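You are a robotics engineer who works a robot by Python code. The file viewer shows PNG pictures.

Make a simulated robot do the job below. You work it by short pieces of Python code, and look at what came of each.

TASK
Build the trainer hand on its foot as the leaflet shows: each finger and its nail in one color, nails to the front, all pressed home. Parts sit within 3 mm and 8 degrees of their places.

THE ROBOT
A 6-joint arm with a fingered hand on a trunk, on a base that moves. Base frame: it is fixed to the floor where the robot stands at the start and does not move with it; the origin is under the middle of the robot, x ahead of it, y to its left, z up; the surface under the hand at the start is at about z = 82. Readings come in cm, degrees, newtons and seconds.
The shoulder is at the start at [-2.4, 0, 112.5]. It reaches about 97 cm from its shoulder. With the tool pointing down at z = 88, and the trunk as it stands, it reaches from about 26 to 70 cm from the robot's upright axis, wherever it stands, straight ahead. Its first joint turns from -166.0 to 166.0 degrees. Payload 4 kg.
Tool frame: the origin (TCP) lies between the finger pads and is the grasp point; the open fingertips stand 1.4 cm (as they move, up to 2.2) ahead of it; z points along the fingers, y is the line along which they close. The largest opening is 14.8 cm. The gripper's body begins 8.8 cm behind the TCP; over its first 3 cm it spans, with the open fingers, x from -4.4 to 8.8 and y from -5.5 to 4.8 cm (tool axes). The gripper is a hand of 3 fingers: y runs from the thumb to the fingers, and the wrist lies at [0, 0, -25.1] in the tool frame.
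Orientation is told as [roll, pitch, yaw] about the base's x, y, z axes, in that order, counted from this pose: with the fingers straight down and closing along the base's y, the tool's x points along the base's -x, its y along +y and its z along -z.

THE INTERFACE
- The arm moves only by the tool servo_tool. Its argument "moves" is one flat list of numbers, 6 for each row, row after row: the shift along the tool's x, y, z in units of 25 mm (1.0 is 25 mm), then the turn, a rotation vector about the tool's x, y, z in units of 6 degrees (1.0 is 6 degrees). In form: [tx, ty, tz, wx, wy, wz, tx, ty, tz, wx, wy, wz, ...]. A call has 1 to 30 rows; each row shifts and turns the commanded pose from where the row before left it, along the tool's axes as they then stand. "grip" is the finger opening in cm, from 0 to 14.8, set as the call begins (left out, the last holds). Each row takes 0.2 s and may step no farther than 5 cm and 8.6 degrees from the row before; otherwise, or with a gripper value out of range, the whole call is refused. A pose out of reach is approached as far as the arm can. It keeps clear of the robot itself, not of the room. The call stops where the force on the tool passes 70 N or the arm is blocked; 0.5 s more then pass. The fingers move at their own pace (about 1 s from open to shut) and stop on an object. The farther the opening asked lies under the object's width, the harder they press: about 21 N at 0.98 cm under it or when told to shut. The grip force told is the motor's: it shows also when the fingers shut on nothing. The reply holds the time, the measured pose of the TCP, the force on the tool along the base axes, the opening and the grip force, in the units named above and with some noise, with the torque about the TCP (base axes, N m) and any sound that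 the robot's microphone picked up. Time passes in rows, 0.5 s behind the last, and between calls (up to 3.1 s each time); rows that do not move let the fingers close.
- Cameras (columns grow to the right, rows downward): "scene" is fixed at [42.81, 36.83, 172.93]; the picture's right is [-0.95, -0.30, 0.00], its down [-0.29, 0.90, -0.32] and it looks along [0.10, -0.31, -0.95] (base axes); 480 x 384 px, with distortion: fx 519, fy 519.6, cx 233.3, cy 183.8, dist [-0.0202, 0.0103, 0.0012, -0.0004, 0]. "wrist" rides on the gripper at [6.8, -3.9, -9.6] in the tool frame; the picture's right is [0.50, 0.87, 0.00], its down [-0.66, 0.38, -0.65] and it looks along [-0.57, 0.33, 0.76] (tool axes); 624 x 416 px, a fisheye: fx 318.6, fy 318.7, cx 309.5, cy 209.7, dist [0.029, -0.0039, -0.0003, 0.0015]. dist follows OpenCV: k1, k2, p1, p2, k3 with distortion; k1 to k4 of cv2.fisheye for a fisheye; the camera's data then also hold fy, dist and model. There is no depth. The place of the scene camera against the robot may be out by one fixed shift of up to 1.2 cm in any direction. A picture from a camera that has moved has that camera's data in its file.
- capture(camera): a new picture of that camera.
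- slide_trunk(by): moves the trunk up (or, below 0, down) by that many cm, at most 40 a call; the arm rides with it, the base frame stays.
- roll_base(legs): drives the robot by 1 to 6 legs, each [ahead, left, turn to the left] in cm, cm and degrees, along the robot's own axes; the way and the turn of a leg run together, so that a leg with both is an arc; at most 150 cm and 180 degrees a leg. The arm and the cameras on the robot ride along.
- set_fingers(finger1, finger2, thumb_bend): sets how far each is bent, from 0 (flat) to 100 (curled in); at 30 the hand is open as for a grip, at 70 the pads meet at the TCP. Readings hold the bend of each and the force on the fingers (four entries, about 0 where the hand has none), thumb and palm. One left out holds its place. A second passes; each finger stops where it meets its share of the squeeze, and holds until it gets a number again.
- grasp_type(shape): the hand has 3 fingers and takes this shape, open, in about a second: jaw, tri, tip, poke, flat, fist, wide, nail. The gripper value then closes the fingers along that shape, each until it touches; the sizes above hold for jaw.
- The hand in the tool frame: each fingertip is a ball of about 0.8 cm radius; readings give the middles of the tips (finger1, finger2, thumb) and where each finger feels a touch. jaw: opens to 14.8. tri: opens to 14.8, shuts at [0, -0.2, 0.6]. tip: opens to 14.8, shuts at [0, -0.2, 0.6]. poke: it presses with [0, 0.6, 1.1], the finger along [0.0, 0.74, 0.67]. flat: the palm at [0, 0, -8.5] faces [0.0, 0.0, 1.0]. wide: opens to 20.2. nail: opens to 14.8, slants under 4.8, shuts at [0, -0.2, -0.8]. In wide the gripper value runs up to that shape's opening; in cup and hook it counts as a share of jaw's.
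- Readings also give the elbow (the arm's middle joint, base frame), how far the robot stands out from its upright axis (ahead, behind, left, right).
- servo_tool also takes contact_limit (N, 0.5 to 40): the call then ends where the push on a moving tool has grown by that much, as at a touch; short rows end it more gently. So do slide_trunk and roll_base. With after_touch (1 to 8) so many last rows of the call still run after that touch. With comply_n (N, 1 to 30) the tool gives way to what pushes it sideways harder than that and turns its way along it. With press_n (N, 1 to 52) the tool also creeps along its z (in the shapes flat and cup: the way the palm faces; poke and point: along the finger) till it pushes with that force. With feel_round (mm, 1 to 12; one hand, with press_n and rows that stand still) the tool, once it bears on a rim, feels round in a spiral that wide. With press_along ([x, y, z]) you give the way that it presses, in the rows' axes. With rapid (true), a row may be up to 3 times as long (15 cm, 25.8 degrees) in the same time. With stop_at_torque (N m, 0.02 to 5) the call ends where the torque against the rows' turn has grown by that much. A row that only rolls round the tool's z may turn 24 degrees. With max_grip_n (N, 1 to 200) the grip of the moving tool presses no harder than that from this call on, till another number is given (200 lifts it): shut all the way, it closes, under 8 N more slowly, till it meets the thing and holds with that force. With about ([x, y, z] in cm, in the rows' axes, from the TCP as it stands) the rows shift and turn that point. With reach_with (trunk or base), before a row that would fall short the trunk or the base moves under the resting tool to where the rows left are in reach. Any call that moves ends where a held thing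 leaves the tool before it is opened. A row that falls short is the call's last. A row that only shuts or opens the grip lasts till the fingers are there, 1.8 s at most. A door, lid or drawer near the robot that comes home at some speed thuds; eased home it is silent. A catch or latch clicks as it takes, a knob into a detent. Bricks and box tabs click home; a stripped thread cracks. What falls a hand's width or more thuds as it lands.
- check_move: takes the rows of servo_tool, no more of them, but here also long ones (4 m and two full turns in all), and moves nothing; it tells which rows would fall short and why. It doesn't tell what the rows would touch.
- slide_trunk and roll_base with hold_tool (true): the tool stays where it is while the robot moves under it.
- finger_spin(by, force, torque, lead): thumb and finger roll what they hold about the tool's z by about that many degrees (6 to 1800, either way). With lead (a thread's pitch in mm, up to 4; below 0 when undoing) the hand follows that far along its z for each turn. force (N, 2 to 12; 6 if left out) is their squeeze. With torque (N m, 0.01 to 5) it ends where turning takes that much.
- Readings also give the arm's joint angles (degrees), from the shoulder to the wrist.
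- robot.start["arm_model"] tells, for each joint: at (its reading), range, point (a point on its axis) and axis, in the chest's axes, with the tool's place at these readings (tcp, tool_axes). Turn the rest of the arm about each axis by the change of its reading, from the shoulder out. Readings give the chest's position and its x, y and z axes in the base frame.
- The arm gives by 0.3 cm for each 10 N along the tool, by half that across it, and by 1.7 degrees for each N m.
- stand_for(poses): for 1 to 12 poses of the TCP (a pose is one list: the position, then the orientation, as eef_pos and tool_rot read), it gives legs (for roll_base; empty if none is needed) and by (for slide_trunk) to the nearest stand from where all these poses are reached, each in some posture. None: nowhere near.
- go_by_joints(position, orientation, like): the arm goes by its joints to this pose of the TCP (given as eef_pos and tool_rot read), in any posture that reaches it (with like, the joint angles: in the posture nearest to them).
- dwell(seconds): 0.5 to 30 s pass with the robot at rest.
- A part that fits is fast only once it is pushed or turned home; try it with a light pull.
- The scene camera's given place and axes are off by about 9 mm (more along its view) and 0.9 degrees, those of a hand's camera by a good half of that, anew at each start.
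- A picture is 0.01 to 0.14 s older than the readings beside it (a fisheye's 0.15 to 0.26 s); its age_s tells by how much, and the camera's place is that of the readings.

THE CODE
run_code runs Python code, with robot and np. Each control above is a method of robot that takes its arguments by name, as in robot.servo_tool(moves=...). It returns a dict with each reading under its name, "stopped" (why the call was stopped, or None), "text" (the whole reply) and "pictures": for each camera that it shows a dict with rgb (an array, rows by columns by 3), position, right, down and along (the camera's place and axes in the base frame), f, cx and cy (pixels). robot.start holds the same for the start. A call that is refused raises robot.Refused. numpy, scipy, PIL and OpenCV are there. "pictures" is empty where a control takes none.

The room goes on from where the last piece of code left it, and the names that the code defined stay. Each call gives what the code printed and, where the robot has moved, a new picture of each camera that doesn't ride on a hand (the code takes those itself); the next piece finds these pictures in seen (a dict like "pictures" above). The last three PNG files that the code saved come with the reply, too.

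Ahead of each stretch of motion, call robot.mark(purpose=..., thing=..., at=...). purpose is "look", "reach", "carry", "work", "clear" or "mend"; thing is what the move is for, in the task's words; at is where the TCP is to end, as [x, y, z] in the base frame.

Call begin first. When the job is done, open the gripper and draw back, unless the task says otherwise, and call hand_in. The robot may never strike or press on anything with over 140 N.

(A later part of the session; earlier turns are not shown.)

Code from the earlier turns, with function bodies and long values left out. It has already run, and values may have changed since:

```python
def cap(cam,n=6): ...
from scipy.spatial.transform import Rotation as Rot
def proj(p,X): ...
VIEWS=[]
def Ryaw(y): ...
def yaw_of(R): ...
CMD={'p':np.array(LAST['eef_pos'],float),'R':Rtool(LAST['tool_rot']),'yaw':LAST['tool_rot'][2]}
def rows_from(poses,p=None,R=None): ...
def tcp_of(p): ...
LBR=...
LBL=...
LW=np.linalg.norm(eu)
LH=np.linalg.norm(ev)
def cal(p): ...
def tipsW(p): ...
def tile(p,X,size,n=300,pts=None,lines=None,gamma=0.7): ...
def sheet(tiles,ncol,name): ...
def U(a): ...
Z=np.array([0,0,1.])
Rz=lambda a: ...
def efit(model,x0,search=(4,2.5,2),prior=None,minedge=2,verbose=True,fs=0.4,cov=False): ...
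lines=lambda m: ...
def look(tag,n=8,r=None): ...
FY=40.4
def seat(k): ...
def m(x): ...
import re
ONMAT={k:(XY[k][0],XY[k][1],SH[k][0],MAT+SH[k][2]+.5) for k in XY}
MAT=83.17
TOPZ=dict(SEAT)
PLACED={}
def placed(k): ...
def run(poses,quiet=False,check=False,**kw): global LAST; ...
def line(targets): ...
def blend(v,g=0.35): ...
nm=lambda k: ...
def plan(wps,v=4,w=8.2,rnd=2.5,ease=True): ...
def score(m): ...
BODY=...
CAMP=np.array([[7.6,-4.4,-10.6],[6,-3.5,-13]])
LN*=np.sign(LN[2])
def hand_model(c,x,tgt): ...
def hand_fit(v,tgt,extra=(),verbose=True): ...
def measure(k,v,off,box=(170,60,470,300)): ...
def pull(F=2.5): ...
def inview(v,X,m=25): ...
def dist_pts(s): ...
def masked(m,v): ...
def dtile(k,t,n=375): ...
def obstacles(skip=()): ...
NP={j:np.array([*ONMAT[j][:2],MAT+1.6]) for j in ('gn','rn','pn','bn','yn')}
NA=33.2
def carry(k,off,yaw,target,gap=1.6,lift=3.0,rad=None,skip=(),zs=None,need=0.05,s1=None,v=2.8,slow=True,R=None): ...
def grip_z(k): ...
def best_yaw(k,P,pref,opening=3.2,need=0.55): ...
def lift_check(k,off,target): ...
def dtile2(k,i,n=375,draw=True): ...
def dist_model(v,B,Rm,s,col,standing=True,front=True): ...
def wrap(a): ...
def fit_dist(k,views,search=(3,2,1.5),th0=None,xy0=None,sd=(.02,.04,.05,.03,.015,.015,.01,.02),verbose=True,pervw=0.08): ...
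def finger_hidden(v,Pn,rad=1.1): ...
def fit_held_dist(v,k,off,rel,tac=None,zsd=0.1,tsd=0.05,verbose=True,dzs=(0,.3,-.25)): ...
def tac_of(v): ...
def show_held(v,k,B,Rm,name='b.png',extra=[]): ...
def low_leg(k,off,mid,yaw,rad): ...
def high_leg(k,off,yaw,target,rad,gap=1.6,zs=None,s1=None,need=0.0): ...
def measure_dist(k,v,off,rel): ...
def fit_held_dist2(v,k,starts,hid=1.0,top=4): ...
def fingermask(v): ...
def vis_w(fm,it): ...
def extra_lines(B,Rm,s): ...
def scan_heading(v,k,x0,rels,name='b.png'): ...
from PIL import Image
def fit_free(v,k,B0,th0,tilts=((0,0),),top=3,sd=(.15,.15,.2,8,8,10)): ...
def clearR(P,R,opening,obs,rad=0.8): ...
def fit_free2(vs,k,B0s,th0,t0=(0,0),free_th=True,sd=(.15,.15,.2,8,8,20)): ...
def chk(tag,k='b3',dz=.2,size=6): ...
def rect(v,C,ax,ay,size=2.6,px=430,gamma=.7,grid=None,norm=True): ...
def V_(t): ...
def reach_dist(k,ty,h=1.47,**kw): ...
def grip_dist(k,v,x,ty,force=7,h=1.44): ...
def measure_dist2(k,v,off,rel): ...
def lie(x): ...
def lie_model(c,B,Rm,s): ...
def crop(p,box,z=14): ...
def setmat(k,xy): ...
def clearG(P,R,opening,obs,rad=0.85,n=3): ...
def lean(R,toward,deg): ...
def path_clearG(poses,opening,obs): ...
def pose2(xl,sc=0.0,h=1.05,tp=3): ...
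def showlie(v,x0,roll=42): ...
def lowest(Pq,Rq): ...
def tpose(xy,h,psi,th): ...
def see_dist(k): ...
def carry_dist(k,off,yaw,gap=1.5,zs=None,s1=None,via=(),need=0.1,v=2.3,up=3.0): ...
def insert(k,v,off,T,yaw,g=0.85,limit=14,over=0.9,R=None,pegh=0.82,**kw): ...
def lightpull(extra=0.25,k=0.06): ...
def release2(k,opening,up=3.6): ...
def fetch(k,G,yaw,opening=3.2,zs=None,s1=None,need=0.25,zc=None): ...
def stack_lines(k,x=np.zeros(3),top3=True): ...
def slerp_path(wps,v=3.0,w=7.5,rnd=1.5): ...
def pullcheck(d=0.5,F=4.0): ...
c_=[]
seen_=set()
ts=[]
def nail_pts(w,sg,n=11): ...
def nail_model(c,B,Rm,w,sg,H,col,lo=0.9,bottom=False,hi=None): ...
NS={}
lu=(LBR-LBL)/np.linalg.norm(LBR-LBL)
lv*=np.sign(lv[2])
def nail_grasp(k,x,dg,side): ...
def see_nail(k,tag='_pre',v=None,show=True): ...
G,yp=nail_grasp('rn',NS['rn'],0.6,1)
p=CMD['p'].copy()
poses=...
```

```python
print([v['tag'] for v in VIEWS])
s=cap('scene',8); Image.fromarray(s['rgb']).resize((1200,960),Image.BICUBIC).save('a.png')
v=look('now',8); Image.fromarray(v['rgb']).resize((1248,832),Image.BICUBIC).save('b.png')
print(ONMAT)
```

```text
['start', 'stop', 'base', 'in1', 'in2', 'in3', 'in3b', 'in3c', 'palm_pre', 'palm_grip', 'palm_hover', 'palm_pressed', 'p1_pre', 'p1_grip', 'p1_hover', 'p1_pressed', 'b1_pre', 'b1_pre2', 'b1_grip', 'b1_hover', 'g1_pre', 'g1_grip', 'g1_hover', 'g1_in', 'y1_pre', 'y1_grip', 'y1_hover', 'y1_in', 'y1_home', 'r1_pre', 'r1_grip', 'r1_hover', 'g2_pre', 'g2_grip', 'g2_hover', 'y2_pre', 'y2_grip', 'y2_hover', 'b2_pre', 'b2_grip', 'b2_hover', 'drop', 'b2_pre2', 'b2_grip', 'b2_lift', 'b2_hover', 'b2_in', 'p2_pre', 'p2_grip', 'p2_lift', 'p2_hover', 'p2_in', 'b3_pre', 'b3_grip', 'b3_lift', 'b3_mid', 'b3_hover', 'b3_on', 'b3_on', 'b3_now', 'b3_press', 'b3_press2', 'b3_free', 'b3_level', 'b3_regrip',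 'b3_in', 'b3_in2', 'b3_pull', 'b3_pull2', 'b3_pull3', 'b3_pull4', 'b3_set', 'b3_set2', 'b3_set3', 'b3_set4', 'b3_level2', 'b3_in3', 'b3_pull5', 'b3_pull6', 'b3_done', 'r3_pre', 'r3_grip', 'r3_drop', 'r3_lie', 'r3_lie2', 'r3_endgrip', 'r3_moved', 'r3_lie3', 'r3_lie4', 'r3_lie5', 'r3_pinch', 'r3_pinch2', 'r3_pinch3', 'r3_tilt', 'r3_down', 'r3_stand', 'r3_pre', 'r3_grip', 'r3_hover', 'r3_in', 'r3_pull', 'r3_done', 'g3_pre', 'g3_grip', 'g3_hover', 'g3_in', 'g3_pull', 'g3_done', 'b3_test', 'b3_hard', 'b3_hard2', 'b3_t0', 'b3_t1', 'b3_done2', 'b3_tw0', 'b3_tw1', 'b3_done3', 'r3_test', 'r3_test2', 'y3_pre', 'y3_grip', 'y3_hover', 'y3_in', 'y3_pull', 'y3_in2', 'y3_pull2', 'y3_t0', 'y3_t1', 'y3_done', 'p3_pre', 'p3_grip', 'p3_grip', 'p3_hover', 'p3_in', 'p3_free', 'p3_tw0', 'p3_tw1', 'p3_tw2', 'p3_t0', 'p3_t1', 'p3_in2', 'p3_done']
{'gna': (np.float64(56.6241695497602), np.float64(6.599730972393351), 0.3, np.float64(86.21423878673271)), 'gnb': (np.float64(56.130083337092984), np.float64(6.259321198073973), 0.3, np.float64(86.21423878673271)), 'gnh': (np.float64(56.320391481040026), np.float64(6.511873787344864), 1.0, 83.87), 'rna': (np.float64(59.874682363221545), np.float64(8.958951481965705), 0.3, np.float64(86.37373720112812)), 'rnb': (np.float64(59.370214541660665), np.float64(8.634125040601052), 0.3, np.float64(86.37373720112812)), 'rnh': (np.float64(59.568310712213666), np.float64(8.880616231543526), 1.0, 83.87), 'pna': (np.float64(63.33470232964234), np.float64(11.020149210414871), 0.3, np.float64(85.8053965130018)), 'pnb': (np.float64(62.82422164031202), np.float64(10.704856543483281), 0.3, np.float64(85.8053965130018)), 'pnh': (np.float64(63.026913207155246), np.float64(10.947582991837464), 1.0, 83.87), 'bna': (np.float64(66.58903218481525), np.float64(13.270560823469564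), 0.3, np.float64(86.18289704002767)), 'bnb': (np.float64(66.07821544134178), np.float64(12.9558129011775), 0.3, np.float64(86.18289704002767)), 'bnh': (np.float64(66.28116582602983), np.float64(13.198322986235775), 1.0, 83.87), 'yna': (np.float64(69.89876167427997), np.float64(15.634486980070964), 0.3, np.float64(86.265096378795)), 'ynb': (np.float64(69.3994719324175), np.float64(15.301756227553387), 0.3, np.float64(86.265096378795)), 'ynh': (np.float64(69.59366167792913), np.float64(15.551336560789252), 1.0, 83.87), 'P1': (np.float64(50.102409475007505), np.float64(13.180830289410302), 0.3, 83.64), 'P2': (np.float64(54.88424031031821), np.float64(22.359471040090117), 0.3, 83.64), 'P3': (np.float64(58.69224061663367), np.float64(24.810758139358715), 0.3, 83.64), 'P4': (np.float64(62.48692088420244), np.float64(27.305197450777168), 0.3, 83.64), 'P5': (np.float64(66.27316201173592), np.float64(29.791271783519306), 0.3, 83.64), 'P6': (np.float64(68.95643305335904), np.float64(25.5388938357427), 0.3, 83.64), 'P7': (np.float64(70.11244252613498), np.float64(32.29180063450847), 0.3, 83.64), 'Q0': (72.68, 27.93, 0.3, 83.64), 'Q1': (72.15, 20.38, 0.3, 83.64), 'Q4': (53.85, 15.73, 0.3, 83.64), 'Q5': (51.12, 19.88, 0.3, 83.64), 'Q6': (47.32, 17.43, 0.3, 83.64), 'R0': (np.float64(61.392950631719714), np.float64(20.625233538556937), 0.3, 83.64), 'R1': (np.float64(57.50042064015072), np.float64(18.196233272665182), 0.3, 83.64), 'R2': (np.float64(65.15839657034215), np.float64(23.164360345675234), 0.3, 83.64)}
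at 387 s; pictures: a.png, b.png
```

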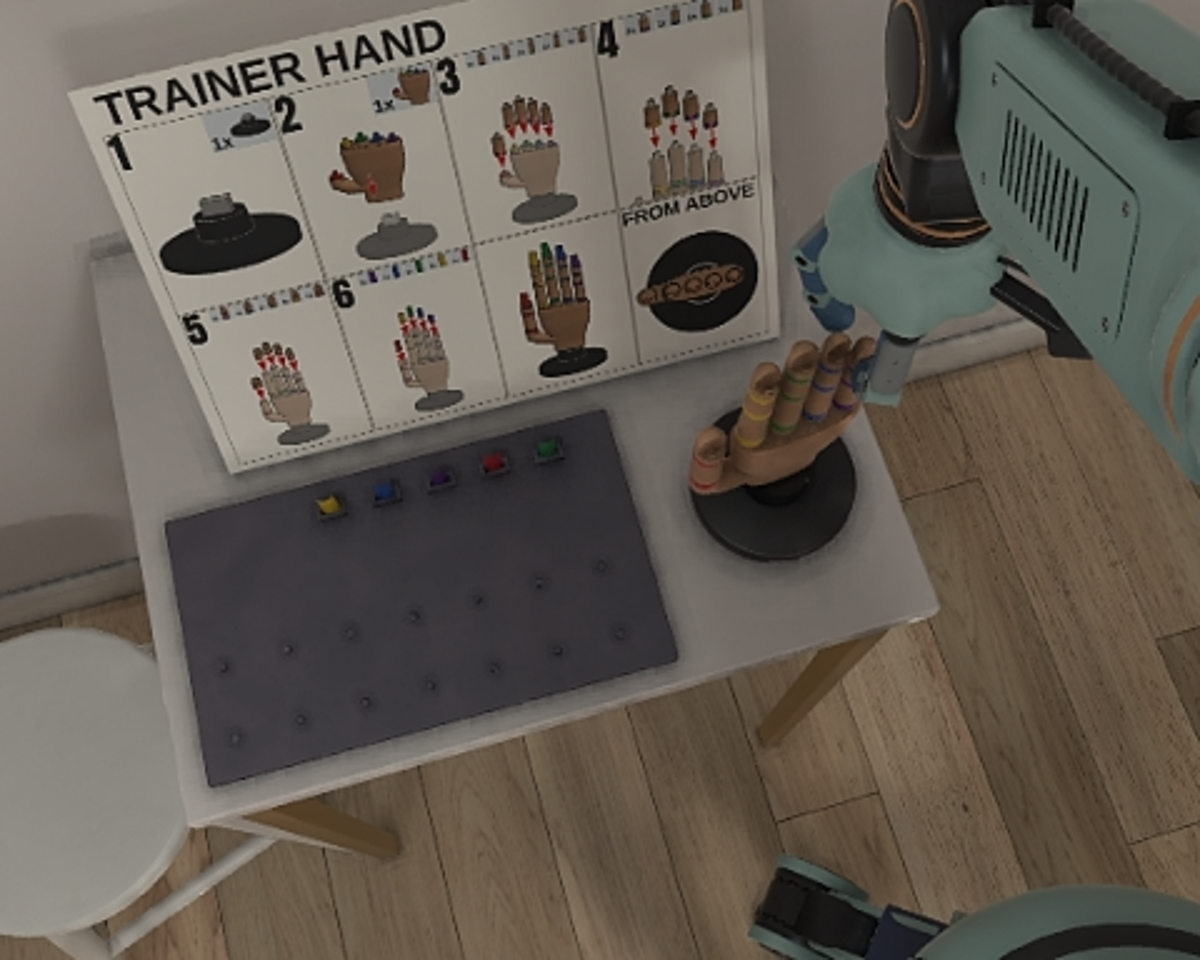

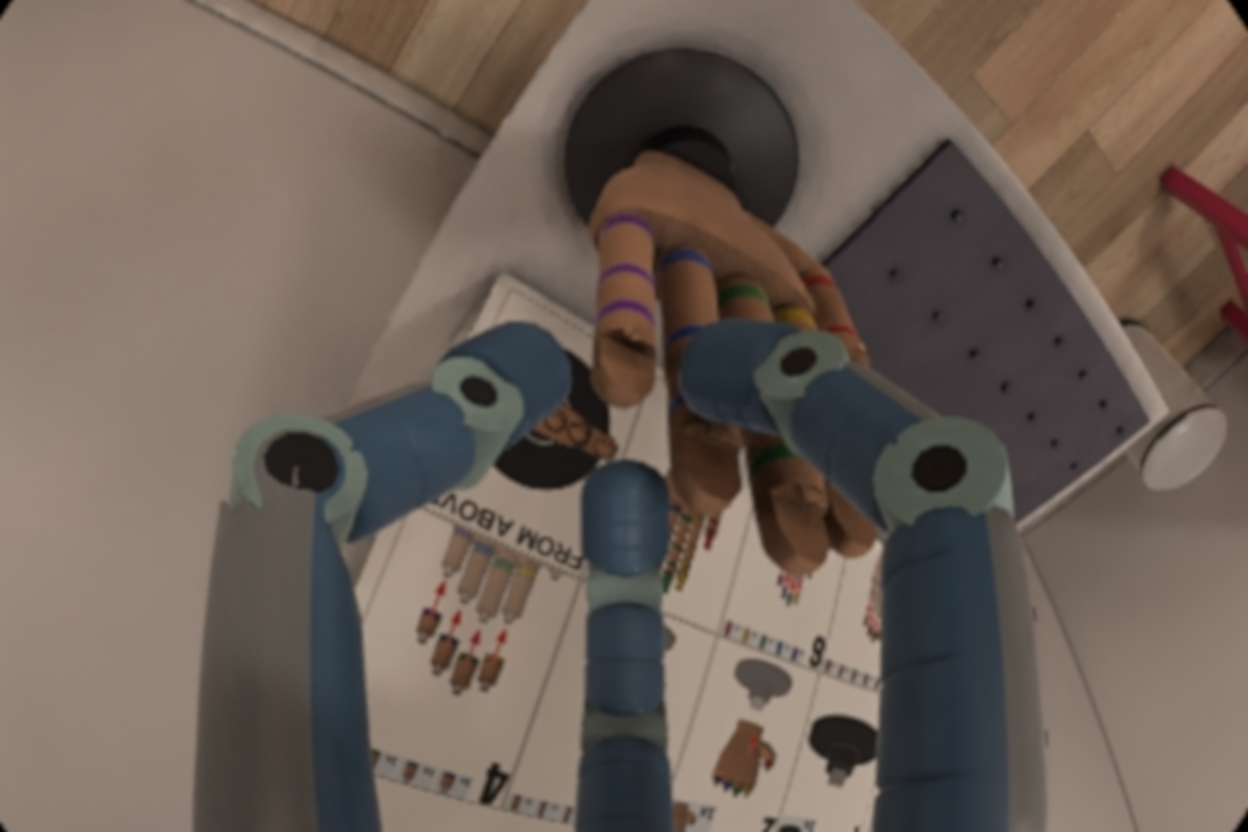

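```python
G,yp=nail_grasp('rn',NS['rn'],0.6,1); print(G,yp)
obs=obstacles(skip=('rn',))
print(clearG(G,Ryaw(yp),1.7,obs,n=4))
p0=CMD['p'].copy()
pre=G+Z*1.9
wps=[(np.r_[p0[:2],109.4],Ryaw(-52)),(np.r_[p0[:2]+U(25)[:2]*9,109.6],Ryaw(-72)),(np.r_[pre[:2],97],Ryaw(yp+5)),(pre,Ryaw(yp))]
poses=slerp_path(wps,v=3.8,w=7.8,rnd=2.5)
obs2=obstacles()
print(len(poses))
for q,Q in poses: print(q,round(yaw_of(Q)[2],1),clearG(q,Q,2.0,obs2,n=2))
print(robot.check_move(moves=rows_from(poses))['text'][:200])
```

```text
[60.01  9.04 86.39] -117.22254610176658
[('pnb', 0.31), ('pna', 0.81), ('pnh', 1.33), ('mat', 1.82)]
16
[ 37.89   1.24 106.36] -50.5 [('Fb', 0.27), ('Tb', 0.53)]
[ 37.99   1.29 108.23] -51.5 [('Tb', 1.08), ('Fb', 1.44)]
[ 39.76   2.11 109.43] -56.5 [('Tg', 1.25), ('Fg', 1.7)]
[ 42.74   3.5  109.52] -63.9 [('Tg', 1.3), ('Fg', 1.77)]
[ 45.87   4.88 109.2 ] -71.1 [('Tg', 2.16), ('Fg', 2.28)]
[ 48.25   5.67 107.61] -78.4 [('Ty', 2.52), ('Fy', 2.56)]
[ 50.82   6.41 105.3 ] -85.7 [('Ty', 3.14), ('Fy', 3.32)]
[ 53.38   7.14 102.98] -93.1 [('Fy', 4.1), ('Ty', 4.18)]
[ 55.94   7.87 100.67] -100.5 [('Fy', 6.6), ('Ty', 6.91)]
[58.06  8.48 98.77] -106.6 [('Fr', 8.31), ('Tr', 8.33)]
[59.38  8.85 97.16] -112.2 [('leaflet', 8.54), ('Fr', 8.98)]
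[60.01  9.04 94.29] -113.8 [('rnb', 6.62), ('rna', 6.65)]
[60.01  9.04 91.75] -115.2 [('rnb', 4.13), ('rna', 4.18)]
[60.01  9.04 90.09] -116.2 [('rnb', 2.55), ('rna', 2.62)]
[60.01  9.04 89.  ] -116.8 [('rnb', 1.58), ('rna', 1.67)]
[60.01  9.04 88.29] -117.2 [('rnb', 1.02), ('rna', 1.13)]
every row is in reach
fingertips at the last pose, as now bent (base frame): [[61.7, 10.3, 87.4], [60.0, 6.8, 87.4], [57.9, 10.1, 87.4]]
at 387 s; pictures: scene
```

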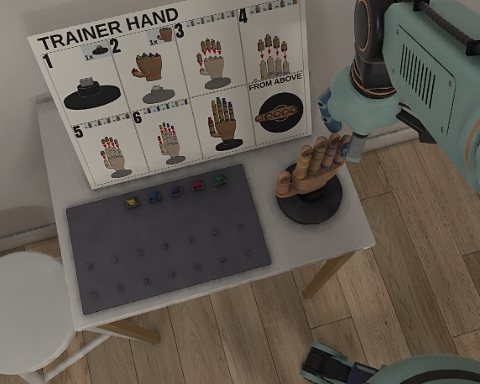

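```python
robot.mark(purpose='reach',thing='red nail',at=G.tolist())
r=run(poses+[poses[-1]]*2,grip=1.7,max_grip_n=9)
v,x=see_nail('rn')
Image.fromarray(v['rgb']).resize((1248,832),Image.BICUBIC).save('b.png')
print(tipsW(v))
```

```text
t 390.4 [59.91, 9.18, 87.98] [-0.4, 0.0, -117.2] F [-0.8, 0.1, 0.5] open 1.72 ff [0.0, 0.0, 0.0]  | mean force: [-0.45, 0.48, -0.01]
pose err [-0.17  0.15 -0.26] [ 0.34 -0.03  0.03]
rn seen [ 59.59   8.82 121.64] change [ 0.02 -0.06 -1.14] score 29 of 38
[[61.26 10.08 87.4 ]
 [59.99  7.59 87.42]
 [58.31  9.98 87.49]]
at 390 s; pictures: scene, a.png, b.png
```

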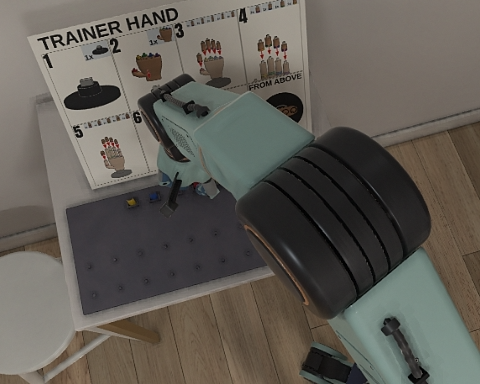

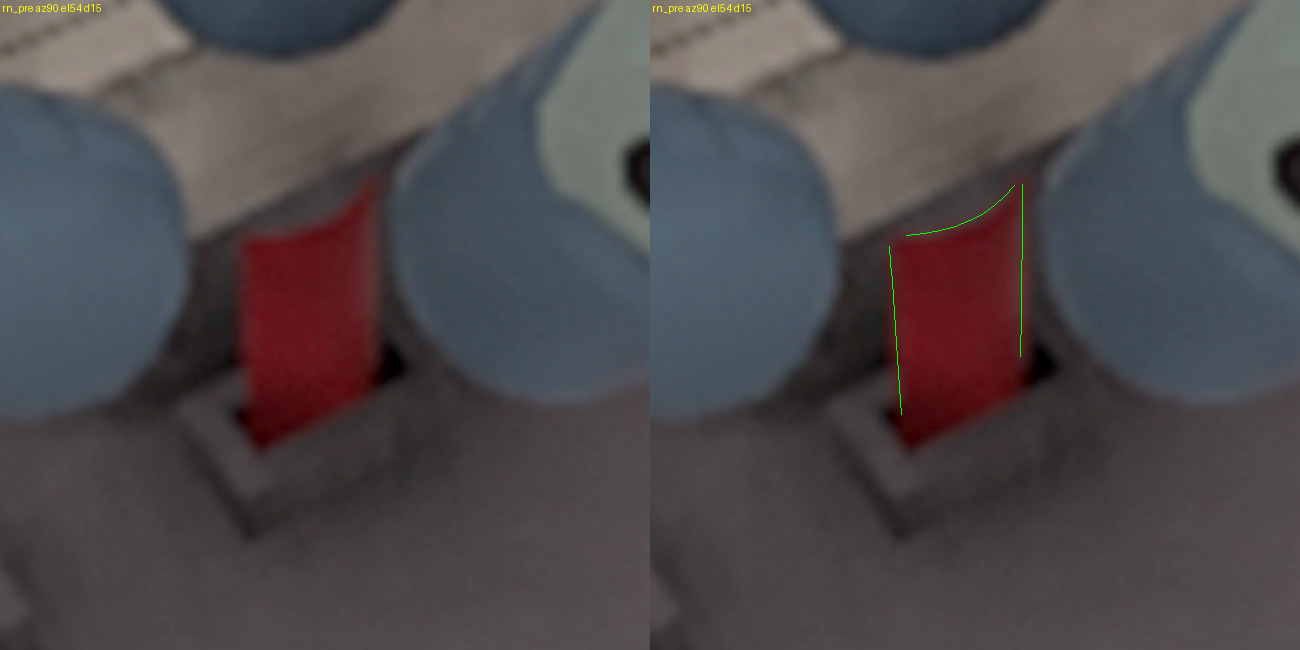

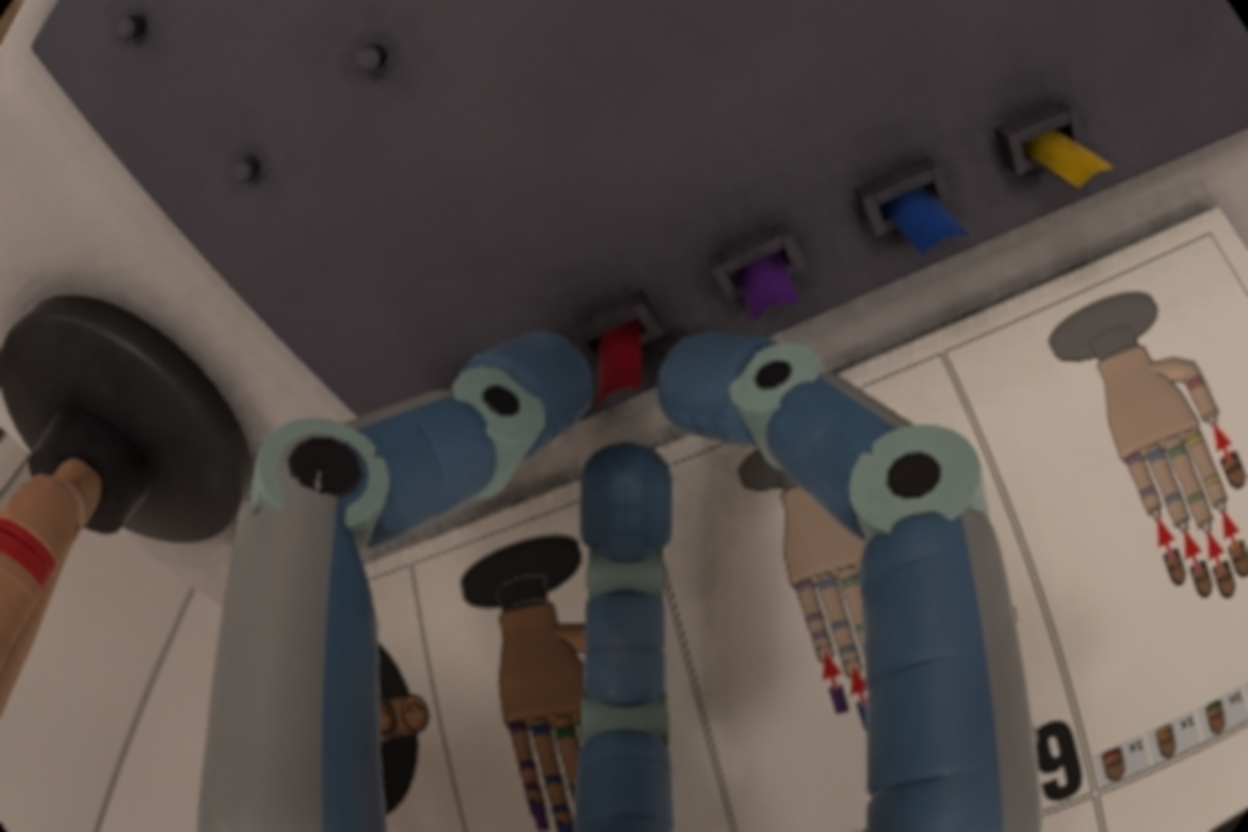

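```python
NS['rn']=x
G,yp=nail_grasp('rn',x,0.58,1); P,R=tcp_of(v); err=P-CMD['p']; print(G,yp,err)
robot.mark(purpose='reach',thing='red nail',at=G.tolist())
tgt=G-0.85*err
r=run(line([(tgt+Z*0.8,Ryaw(yp),0.8),(tgt,Ryaw(yp),0.5)])+[(tgt,Ryaw(yp))]*2,contact_limit=3)
v=look('rn_at',8); P,R=tcp_of(v); print('tcp',P,'G',G,P-G); T=tipsW(v); print(T)
hd=x[2]; B=np.r_[x[:2],MAT]
print('tips in nail axes (n,u,z from top)',np.c_[(T-B)@U(hd),(T-B)@U(hd-90),T[:,2]-MAT-x[7]])
c=cal(v); Rm=Rz(x[2])@Rot.from_euler('xy',x[3:5],degrees=True).as_matrix()
sheet([tile(v,B+Z*2,5,650),tile(v,B+Z*2,5,650,lines=lines(nail_model(c,B,Rm,*x[5:8],'r')))],2,'a.png')
```

```text
[60.04  8.97 86.41] -118.35937330589063 [-0.11  0.1  -0.17]
t 391.8 [60.17, 8.87, 86.55] [0.0, -0.2, -118.5] F [-0.6, 0.1, 0.1] open 1.72 ff [0.1, 0.1, 0.0]  | mean force: [0.03, 0.11, 0.36]
tcp [60.13  8.89 86.54] G [60.04  8.97 86.41] [ 0.09 -0.08  0.13]
[[61.56  9.75 85.91]
 [60.24  7.28 85.95]
 [58.61  9.71 85.99]]
tips in nail axes (n,u,z from top) [[-0.24  2.16 -0.46]
 [-1.65 -0.26 -0.43]
 [ 1.27 -0.37 -0.38]]
at 392 s; pictures: scene, a.png
```

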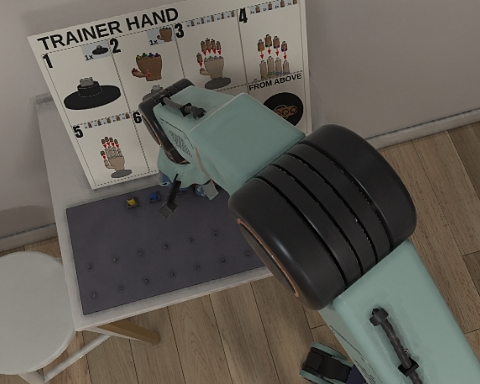

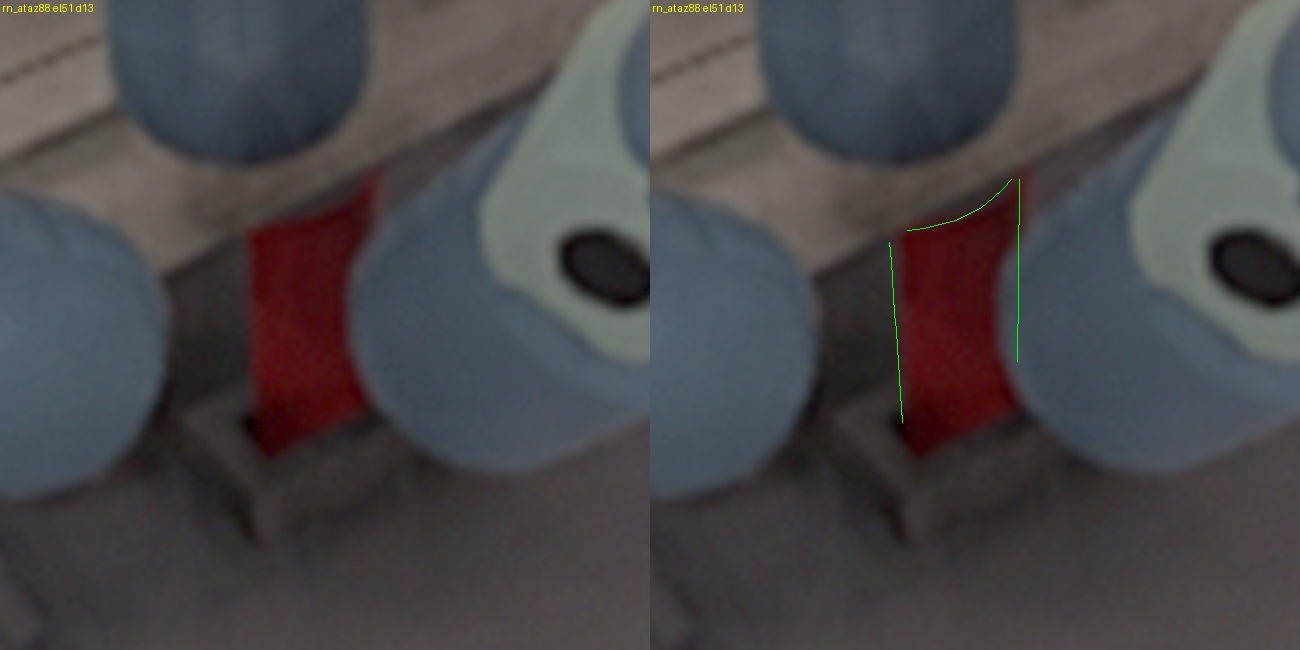

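```python
v,x2=see_nail('rn',v=v,show=False)
G2,yp2=nail_grasp('rn',x2,0.58,1); P,R=tcp_of(v); print(G2-P, (G2-P)@U(hd),(G2-P)@U(hd-90),yp2)
print(robot.set_fingers.__doc__)
```

```text
rn seen [ 59.55   8.77 121.67] change [-0.04 -0.05  0.03] score 17 of 28
[-0.13  0.03 -0.13] 0.09299714673473376 -0.0952423076330885 -118.32913089792766
None
at 392 s; pictures: none, as the robot has not moved
```

```python
NS['rn']=x2
tgt=CMD['p']+(G2-P)*0.9
r=run([(tgt,CMD['R'])])
LAST=r=robot.set_fingers(finger2=72.5,thumb_bend=72.5); print(r['text'])
v=look('rn_grip',8); P,R=tcp_of(v); T=tipsW(v); B=np.r_[x2[:2],MAT]
print('tips in nail axes (n,u,z from top)',np.c_[(T-B)@U(hd),(T-B)@U(hd-90),T[:,2]-MAT-x[7]])
c=cal(v)
sheet([tile(v,B+Z*2,5,650),tile(v,B+Z*2,5,650,lines=lines(nail_model(c,B,Rm,*x[5:8],'r')))],2,'a.png')
```

```text
t 392.3 [60.09, 8.78, 86.45] [0.0, -0.2, -118.5] F [0.2, 0.4, 0.2] open 1.72 ff [0.0, 0.0, 0.1]  | 
clock: 393.6
eef_pos: [60.08, 8.79, 86.46]
tool_rot: [0.0, -0.2, -118.5]
contact_force: [-0.4, 0.0, -0.2]
mean force: [0.13, 0.04, -0.05]
ft_torque: [0.0, 0.03, -0.01]
opening: 0.46
grasp_force: 4.9
shape: fingers
bend: [66.0, 69.0, 70.0]
finger forces: [0.1, 4.5, 0.1, 0.0, 4.9, 0.0]
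fingertips: [[1.44, 0.85, 0.62], [-0.86, 0.72, 0.56], [-0.07, -0.72, 0.52]]
touch: [-, [-0.5, 0.2, 0.49], [-0.31, -0.07, 0.55]]
joint angles: [30.2, 39.4, 0.0, 94.9, 5.5, 39.2, -10.0]
elbow: [40.48, 24.18, 135.91]
trunk travel left (down, up): [-27.5, 4.2]
robot x, y, heading: [17.76, 39.42, -4.1]
stands out: [50.6, 27.8, 34.4, 33.0]
chest position: [12.24, 39.72, 112.99]
chest axes: [[0.9886, -0.0717, -0.1322], [0.0723, 0.9974, 0.0], [0.1319, -0.0095, 0.9912]]
stops so far: 1
tips in nail axes (n,u,z from top) [[-0.17  2.16 -0.62]
 [-1.21  0.1  -0.55]
 [ 0.43  0.07 -0.52]]
at 394 s; pictures: scene, a.png
```

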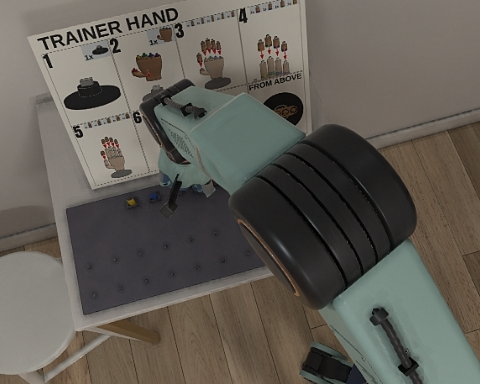

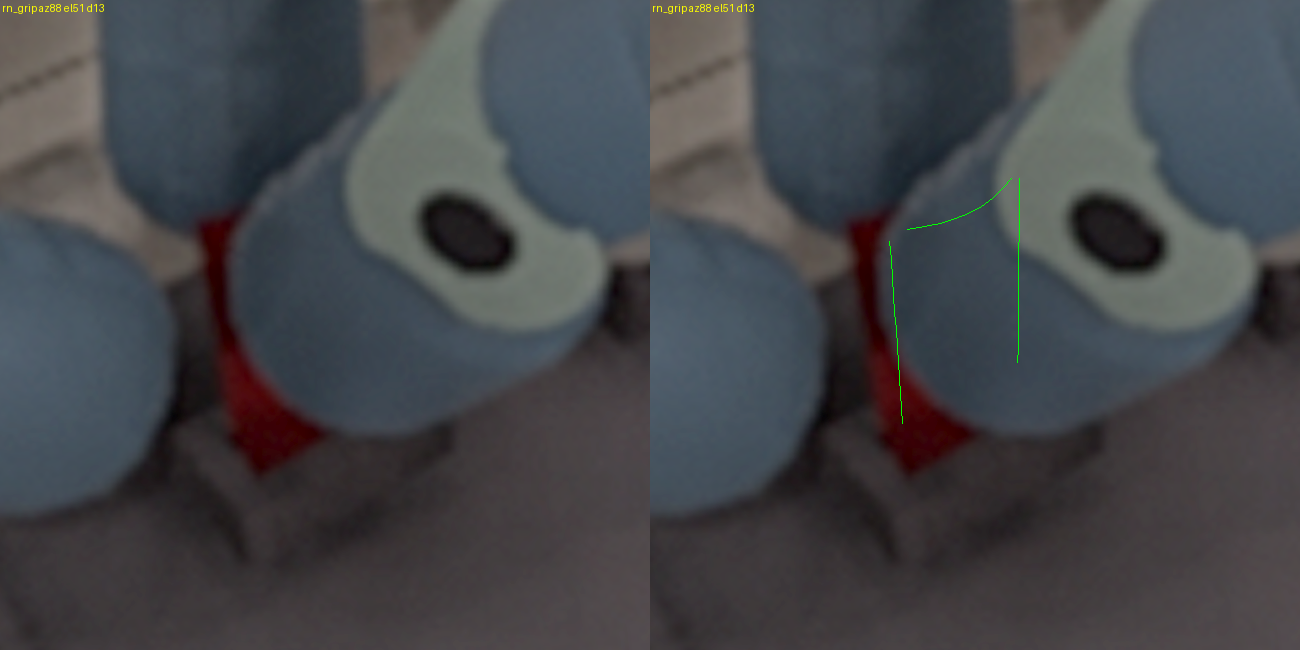

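```python
top=CMD['p']+Z*2.2
robot.mark(purpose='carry',thing='red nail',at=(seat('r')+Z*1.5).tolist())
r=run(line([(CMD['p']+Z*0.9,CMD['R'],0.3),(top,CMD['R'],0.7)])+[(top,CMD['R'])]*2,contact_limit=4)
v=look('rn_lift',10); P,R=tcp_of(v); T=tipsW(v); print(r['fingertips'],r['bend'])
C=(T[1]+T[2])/2; Bn=C-Z*2.65+U(hd)*0.05
c=cal(v)
sheet([tile(v,C-Z*1.0,5,650),tile(v,C-Z*1.0,5,650,lines=lines(nail_model(c,Bn,Rz(hd),*x[5:8],'r',lo=0,bottom=True)))],2,'a.png')
```

```text
t 395.3 [60.17, 8.87, 88.43] [0.0, -0.2, -118.5] F [-0.2, 1.1, 0.2] open 0.42 ff [0.0, 6.2, 6.1]  | mean force: [-0.4, 0.3, 0.11] | touch: [-, [-0.49, 0.21, 0.55], [-0.35, -0.02, 0.58]]
[[1.44, 0.85, 0.62], [-0.86, 0.72, 0.56], [-0.02, -0.52, 0.46]] [66.0, 69.0, 72.0]
at 395 s; pictures: scene, a.png
```

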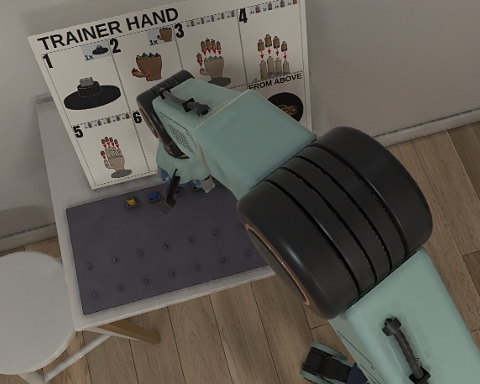

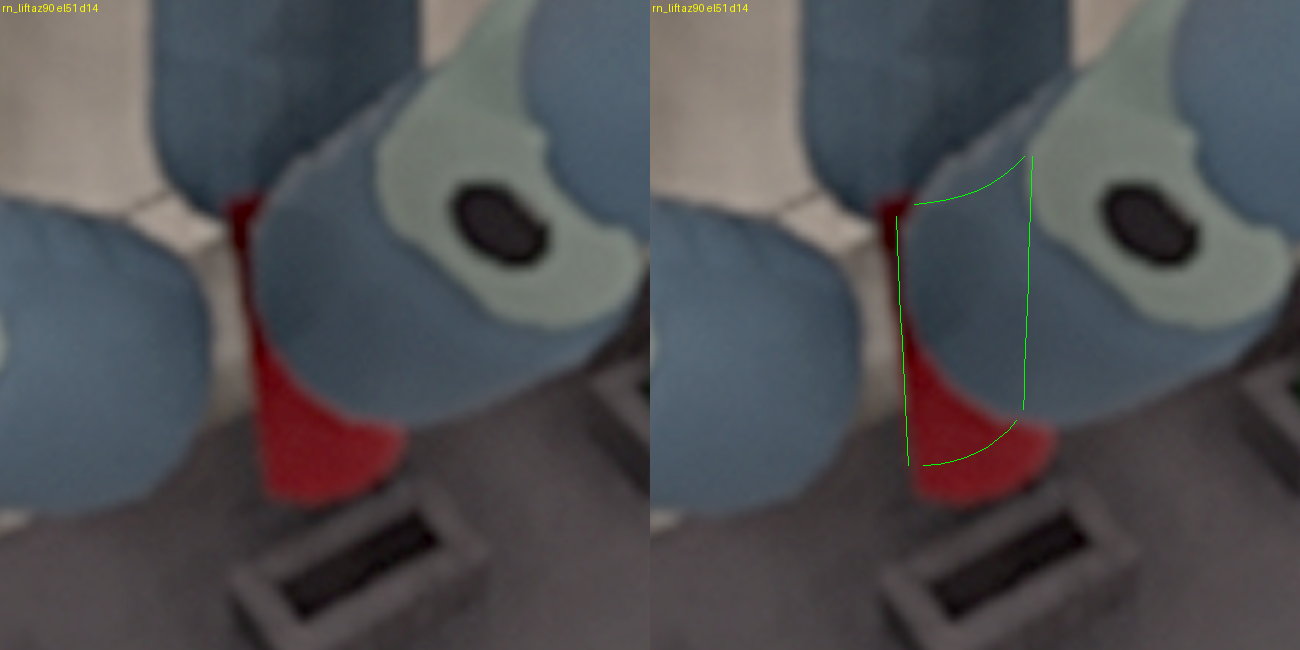

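```python
v=look('rn_lift2',24); P,R=tcp_of(v); T=tipsW(v); c=cal(v)
def touchW(v,r=None):
    r=r or LAST; P,R=tcp_of(v); m=re.search(r'touch: (\[.*\])',r['text']); L=re.findall(r'\[(-?[\d.]+), (-?[\d.]+), (-?[\d.]+)\]',m.group(1))
    return np.array(L,float)@R.T+P
TW=touchW(v); print(TW, T); C=TW.mean(0)
def nail_edges(c,B,Rm,w,sg,H,col,n=16):
    S=nail_pts(w,sg); Tf=lambda L:np.asarray(L,float)@Rm.T+B; mid=Tf([-sg/2,0,H/2])
    e=Rm.T@(c['position']-mid); a=np.cross([0,0,1],e); a/=np.linalg.norm(a); S2=nail_pts(w,sg,41); d=S2@a; wt=lambda s:np.exp(s*(d-(d.max() if s>0 else d.min()))/.004)
    eL=(wt(1)@S2)/wt(1).sum(); eR=(wt(-1)@S2)/wt(-1).sum(); S3=nail_pts(w*.9,sg*.81,n)
    return [(c,Tf(np.linspace(eL+Z*.1,eL+Z*(H-.1),30)),mid,col,1.0),(c,Tf(np.linspace(eR+Z*.1,eR+Z*(H-.1),30)),mid,col,1.0),(c,Tf(S3+Z*H),mid,col,1.0),(c,Tf(S3),mid,col,1.0)]
def nail_pose(x,C,H):
    """x: grip point on the plate (n,y,depth under top), heading, tilt about n, tilt about y"""
    Rm=Rz(x[3])@Rot.from_euler('xy',x[4:6],degrees=True).as_matrix()
    return C-Rm@np.array([x[0],x[1],H-x[2]]),Rm
def behind_fingers(v,X,pad=0.03):
    """is the sight line to X blocked by one of the fingers"""
    c=cal(v); P,R=tcp_of(v); tips=np.array(v['read']['fingertips']); X=np.atleast_2d(X); hid=np.zeros(len(X),bool)
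    for t in tips:
        r=np.hypot(t[0],t[1]); d=t[:2]/r; j2=np.r_[d*np.interp(r,[.4,.8,1.7,2.67],[2.05,2.35,3.05,3.77]),-1.8]
        S=np.linspace(t,j2,10)@R.T+P
        for s,rad in zip(S,np.linspace(.8,.9,10)):
            e=X-c['position']; L=np.linalg.norm(e,axis=1); e/=L[:,None]; q=s-c['position']; a=e@q; dist=np.sqrt(np.maximum(q@q-a*a,0))
            hid|=(dist<rad+pad)&(a<L)
    return hid
fm=fingermask(v)
def fit_held(v,k,x0,C,sg=0.18,extra_hide=None,sd=(.06,.15,.15,5,6,6),verbose=True):
    c=cal(v); w,H=NS[k][5],NS[k][7]; x=np.array(x0,float)
    for sr in ((6,4),(3,1.5),(1.5,)):
        its=nail_edges(c,*nail_pose(x,C,H),w,sg,H,k[0]); W=[1.*(~behind_fingers(v,it[1],.1)) for it in its]
        if extra_hide is not None: W=[q*(~extra_hide(it[1])) for q,it in zip(W,its)]
        M=lambda x:[it[:4]+(q,) for it,q in zip(nail_edges(c,*nail_pose(x,C,H),w,sg,H,k[0]),W)]
        x=efit(M,x,search=sr,prior=lambda x:(x-x0)/np.array(sd)*.6,minedge=1.2,verbose=False)
    B,Rm=nail_pose(x,C,H)
    if verbose: print(k,'held',x,'B',B,'score %.0f/%.0f'%(score(M(x)),sum(q.sum() for q in W)))
    return x,B,Rm,[it[1][it[4]>0] for it in M(x) if (it[4]>0).sum()>1]
ts=[tile(v,C-Z*1.2,4,600)]
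for sg in (0.18,0.26):
    xh,B,Rm,Ls=fit_held(v,'rn',[-.05,0,.55,hd,0,-6],C,sg); ts.append(tile(v,C-Z*1.2,4,600,lines=Ls))
sheet(ts,3,'a.png')
```

```text
[[60.03  8.32 87.87]
 [59.9   8.55 87.84]] [[61.51  9.71 87.79]
 [60.3   7.75 87.86]
 [59.61  9.08 87.96]]
rn held [ -0.05   0.09   0.64 111.63   1.25 -10.74] B [59.8   8.94 85.34] score 41/60
rn held [ -0.05   0.07   0.61 111.56   1.37 -10.47] B [59.78  8.92 85.31] score 40/58
at 395 s; pictures: a.png
```

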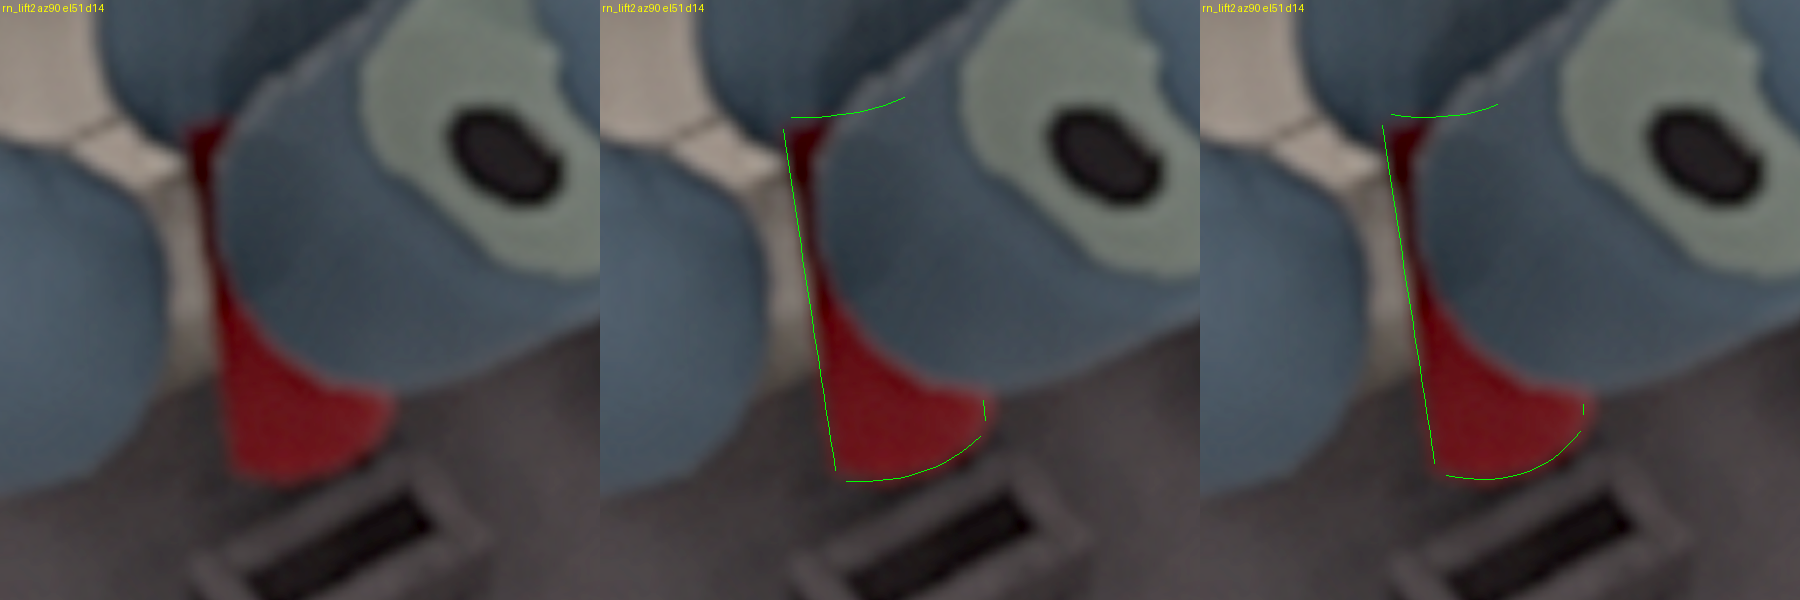

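```python
NW=1.17
def nail_edges(c,B,Rm,w,sg,H,col,n=16):
    """origin: middle of the plate's bounding box at the lower end; x toward the convex face"""
    Tf=lambda L:np.asarray(L,float)@Rm.T+B; mid=Tf([0,0,H/2]); o=np.array([.14,0,0])
    So=nail_pts(w,sg,41)+o; e=Rm.T@(c['position']-mid); a=np.cross([0,0,1],e); a/=np.linalg.norm(a); d=So@a; wt=lambda s:np.exp(s*(d-(d.max() if s>0 else d.min()))/.004)
    eL=(wt(1)@So)/wt(1).sum(); eR=(wt(-1)@So)/wt(-1).sum()
    Sb=nail_pts(w*.9,sg*.81,n)+o; St=nail_pts(w*.85,.18*.72,n)+[.14-sg+.18,0,0]
    return [(c,Tf(np.linspace(eL+Z*.1,eL+Z*(H-.1),30)),mid,col,1.0),(c,Tf(np.linspace(eR+Z*.1,eR+Z*(H-.1),30)),mid,col,1.0),(c,Tf(St+Z*H),mid,col,1.0),(c,Tf(Sb),mid,col,1.0)]
def nail_pose(x,C):
    Rm=Rz(x[3])@Rot.from_euler('xy',x[4:6],degrees=True).as_matrix()
    return C-Rm@np.array([x[0],x[1],x[6]-x[2]]),Rm
def fit_held(v,k,x0,C,sg=0.27,extra_hide=None,sd=(.08,.15,.15,4,6,5,.12),verbose=True,search=((6,4),(3,1.5),(1.5,))):
    c=cal(v); x0=np.array(x0,float); x=x0.copy()
    for sr in search:
        its=nail_edges(c,*nail_pose(x,C),NW,sg,x[6],k[0]); W=[1.*(~behind_fingers(v,it[1],.1)) for it in its]
        W[2][6:]=0
        if extra_hide is not None: W=[q*(~extra_hide(it[1])) for q,it in zip(W,its)]
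        M=lambda x:[it[:4]+(q,) for it,q in zip(nail_edges(c,*nail_pose(x,C),NW,sg,x[6],k[0]),W)]
        x=efit(M,x,search=sr,prior=lambda x:(x-x0)/np.array(sd)*.6,minedge=1.2,verbose=False)
    B,Rm=nail_pose(x,C)
    if verbose: print(k,'held',x,'B',B,'score %.0f/%.0f'%(score(M(x)),sum(q.sum() for q in W)))
    return x,B,Rm,[it[1][it[4]>0] for it in M(x) if (it[4]>0).sum()>1]
ts=[]
for sg,H in ((0.27,3.2),(0.27,3.35),(0.33,3.25)):
    xh,B,Rm,Ls=fit_held(v,'rn',[0,0,.6,117,0,-7,H],C,sg); ts.append(tile(v,C-Z*1.2,4,600,lines=Ls))
sheet(ts,3,'a.png')
```

```text
rn held [ -0.     0.07   0.66 112.59   1.25  -9.84   3.18] B [59.81  8.84 85.37] score 40/54
rn held [  0.01   0.07   0.67 111.97   1.85  -7.87   3.3 ] B [59.82  8.76 85.25] score 40/54
rn held [  0.     0.06   0.63 114.22   1.22  -8.94   3.21] B [59.8  8.8 85.3] score 39/53
at 395 s; pictures: a.png
```

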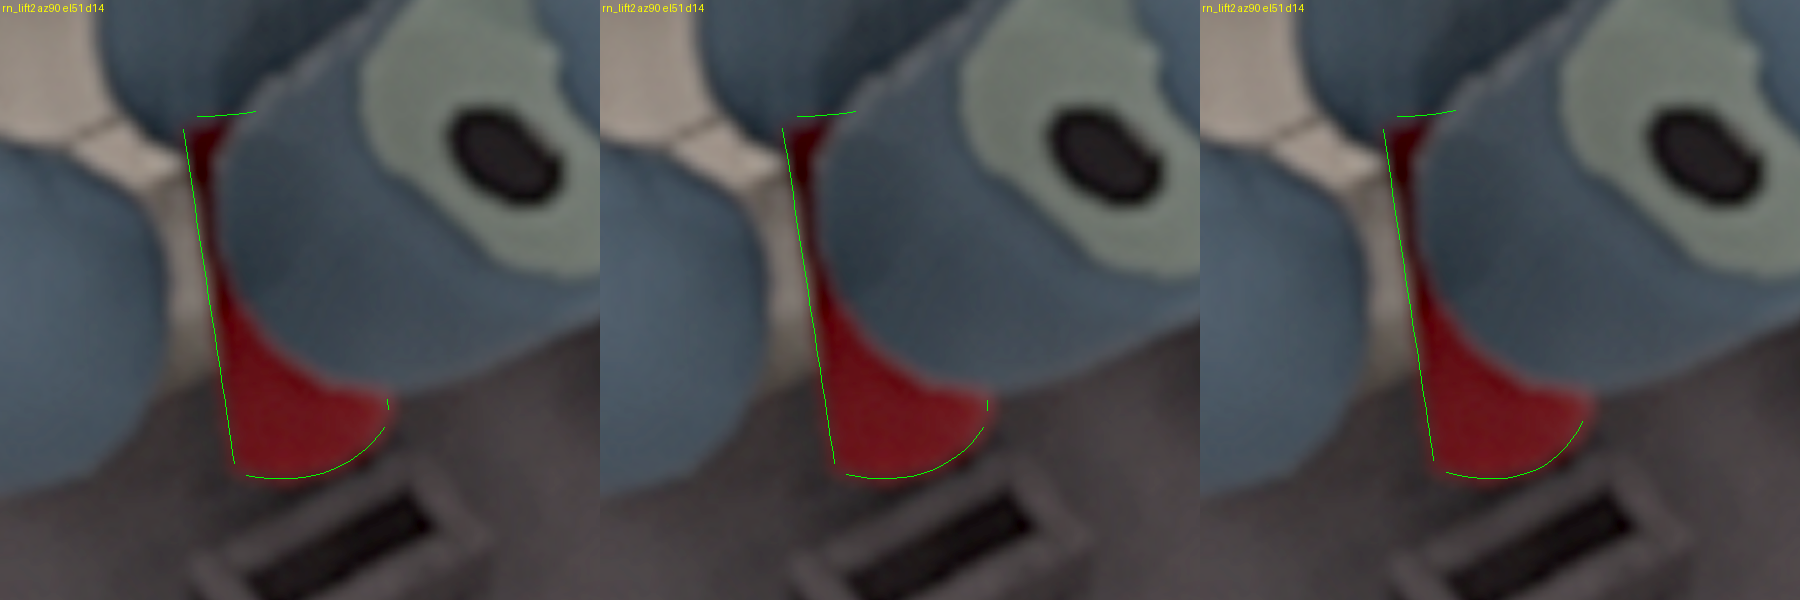

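```python
xh=np.array([0,.065,.65,115,1.3,-8.5,3.25]); B,Rm=nail_pose(xh,C); P,R=tcp_of(v)
Bt=(B-P)@R; Rt=R.T@Rm; Ct=(C-P)@R; print(Bt,Ct)
def nail_goal(k,n_,dz,tilt,Bt,Rt,du=0,hd=None):
    Rd=Rz(FY+90 if hd is None else hd)@Rot.from_euler('y',tilt,degrees=True).as_matrix(); Rg=Rd@Rt.T
    return seat(k)+U(FY+90)*n_+U(FY)*du+Z*dz-Rg@Bt,Rg
def clearN(P,R,obs,n=3,tips=None):
    tips=np.array(LAST['fingertips']) if tips is None else tips; S=[]
    for t in tips:
        r=np.hypot(t[0],t[1]); d=t[:2]/r; g=lambda ys:np.interp(r,[.4,.8,1.7,2.67],ys)
        ch=np.array([t,np.r_[d*g([2.05,2.35,3.05,3.77]),-1.8],np.r_[d*g([4.4,4.6,5.1,5.6]),-4.4],np.r_[d*3.4,-9.5]]); S+=[np.linspace(ch[i],ch[i+1],10) for i in range(3)]
    Q=np.concatenate([np.concatenate(S),BODY,CAMP])@R.T+P; r1=np.tile(np.r_[np.linspace(.8,.95,10),np.linspace(.95,1.25,10),np.full(10,1.25)],3); rr=np.r_[r1,np.zeros(len(BODY)),2.2,1.5]
    o={'leaflet':float(((Q-LBL)@LN-rr).min()),'mat':float((Q[:,2]-MAT-rr).min())}
    for k,(x,y,r,z1) in obs.items(): o[k]=float((np.hypot(np.maximum(np.hypot(Q[:,0]-x,Q[:,1]-y)-r,0),np.maximum(Q[:,2]-z1,0))-rr).min())
    return [(k,round(d,2)) for k,d in sorted(o.items(),key=lambda t:t[1])[:n]]
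for k in ('rna','rnb'): ONMAT.pop(k,None)
obs=obstacles()
Ph,Rh=nail_goal('r',0.42,-1.72,2.5,Bt,Rt); print('home',Ph,yaw_of(Rh),clearN(Ph,Rh,obs,4))
Pv,Rv=nail_goal('r',0.7,0.55,2.5,Bt,Rt); print('hover',Pv)
from scipy.spatial.transform import Slerp
Rmid=Slerp([0,1],Rot.from_matrix([CMD['R'],Rv]))(0.6).as_matrix()
wps=[(np.r_[CMD['p'][:2]+[-3.5,1.0],99.5],Rmid),(Pv+[4,1,2.0],Rv),(Pv+Z*1.5,Rv),(Pv,Rv)]
poses=slerp_path(wps,v=2.2,w=4,rnd=3)
for q,Q in poses: print(q,yaw_of(Q),clearN(q,Q,obs,1),q+Q@Bt)
print(robot.check_move(moves=rows_from(poses))['text'][:100])
```

```text
[-0.18 -0.21  3.14] [-0.42  0.1   0.57]
home [44.39  8.17 99.46] [   9.64   -5.7  -103.68] [('Tr', 0.23), ('Fr', 0.67), ('Fy', 0.73), ('Ty', 0.89)]
hover [ 44.21   8.38 101.73]
[59.66  9.01 89.75] [   0.63   -0.28 -117.44] [('pnb', 2.9)] [59.41  8.92 86.61]
[59.07  9.18 91.57] [   1.65   -0.75 -115.92] [('pnb', 4.77)] [58.87  9.04 88.43]
[58.41  9.37 93.61] [   2.78   -1.31 -114.24] [('gna', 6.49)] [58.26  9.16 90.47]
[57.76  9.55 95.65] [   3.9    -1.91 -112.57] [('Fr', 7.48)] [57.65  9.29 92.51]
[57.03  9.73 97.66] [   5.02   -2.56 -110.87] [('Fr', 7.54)] [56.98  9.41 94.53]
[55.81  9.81 99.42] [   6.17   -3.26 -109.11] [('Tr', 7.51)] [55.82  9.43 96.29]
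[ 54.11   9.75 100.72] [   7.04   -3.83 -107.76] [('Fy', 6.68)] [54.16  9.33 97.6 ]
[ 52.2    9.63 101.7 ] [   7.9    -4.42 -106.43] [('Fy', 5.16)] [52.3   9.17 98.58]
[ 50.28   9.51 102.66] [   8.75   -5.03 -105.09] [('Fy', 4.03)] [50.43  9.   99.55]
[ 48.27   9.29 103.37] [   9.64   -5.7  -103.68] [('Fy', 3.18)] [ 48.46   8.74 100.28]
[ 46.24   8.89 103.48] [   9.64   -5.7  -103.68] [('Fy', 2.29)] [ 46.43   8.34 100.39]
[ 44.85   8.54 103.2 ] [   9.64   -5.7  -103.68] [('Fy', 1.29)] [ 45.05   7.99 100.11]
[ 44.21   8.38 102.47] [   9.64   -5.7  -103.68] [('Fy', 0.59)] [44.41  7.83 99.37]
[ 44.21   8.38 101.73] [   9.64   -5.7  -103.68] [('Fy', 0.59)] [44.41  7.83 98.63]
every row is in reach
fingertips at the last pose, as now bent (base frame): [[45.4, 9.5, 101.0], [4
at 395 s; pictures: scene
```

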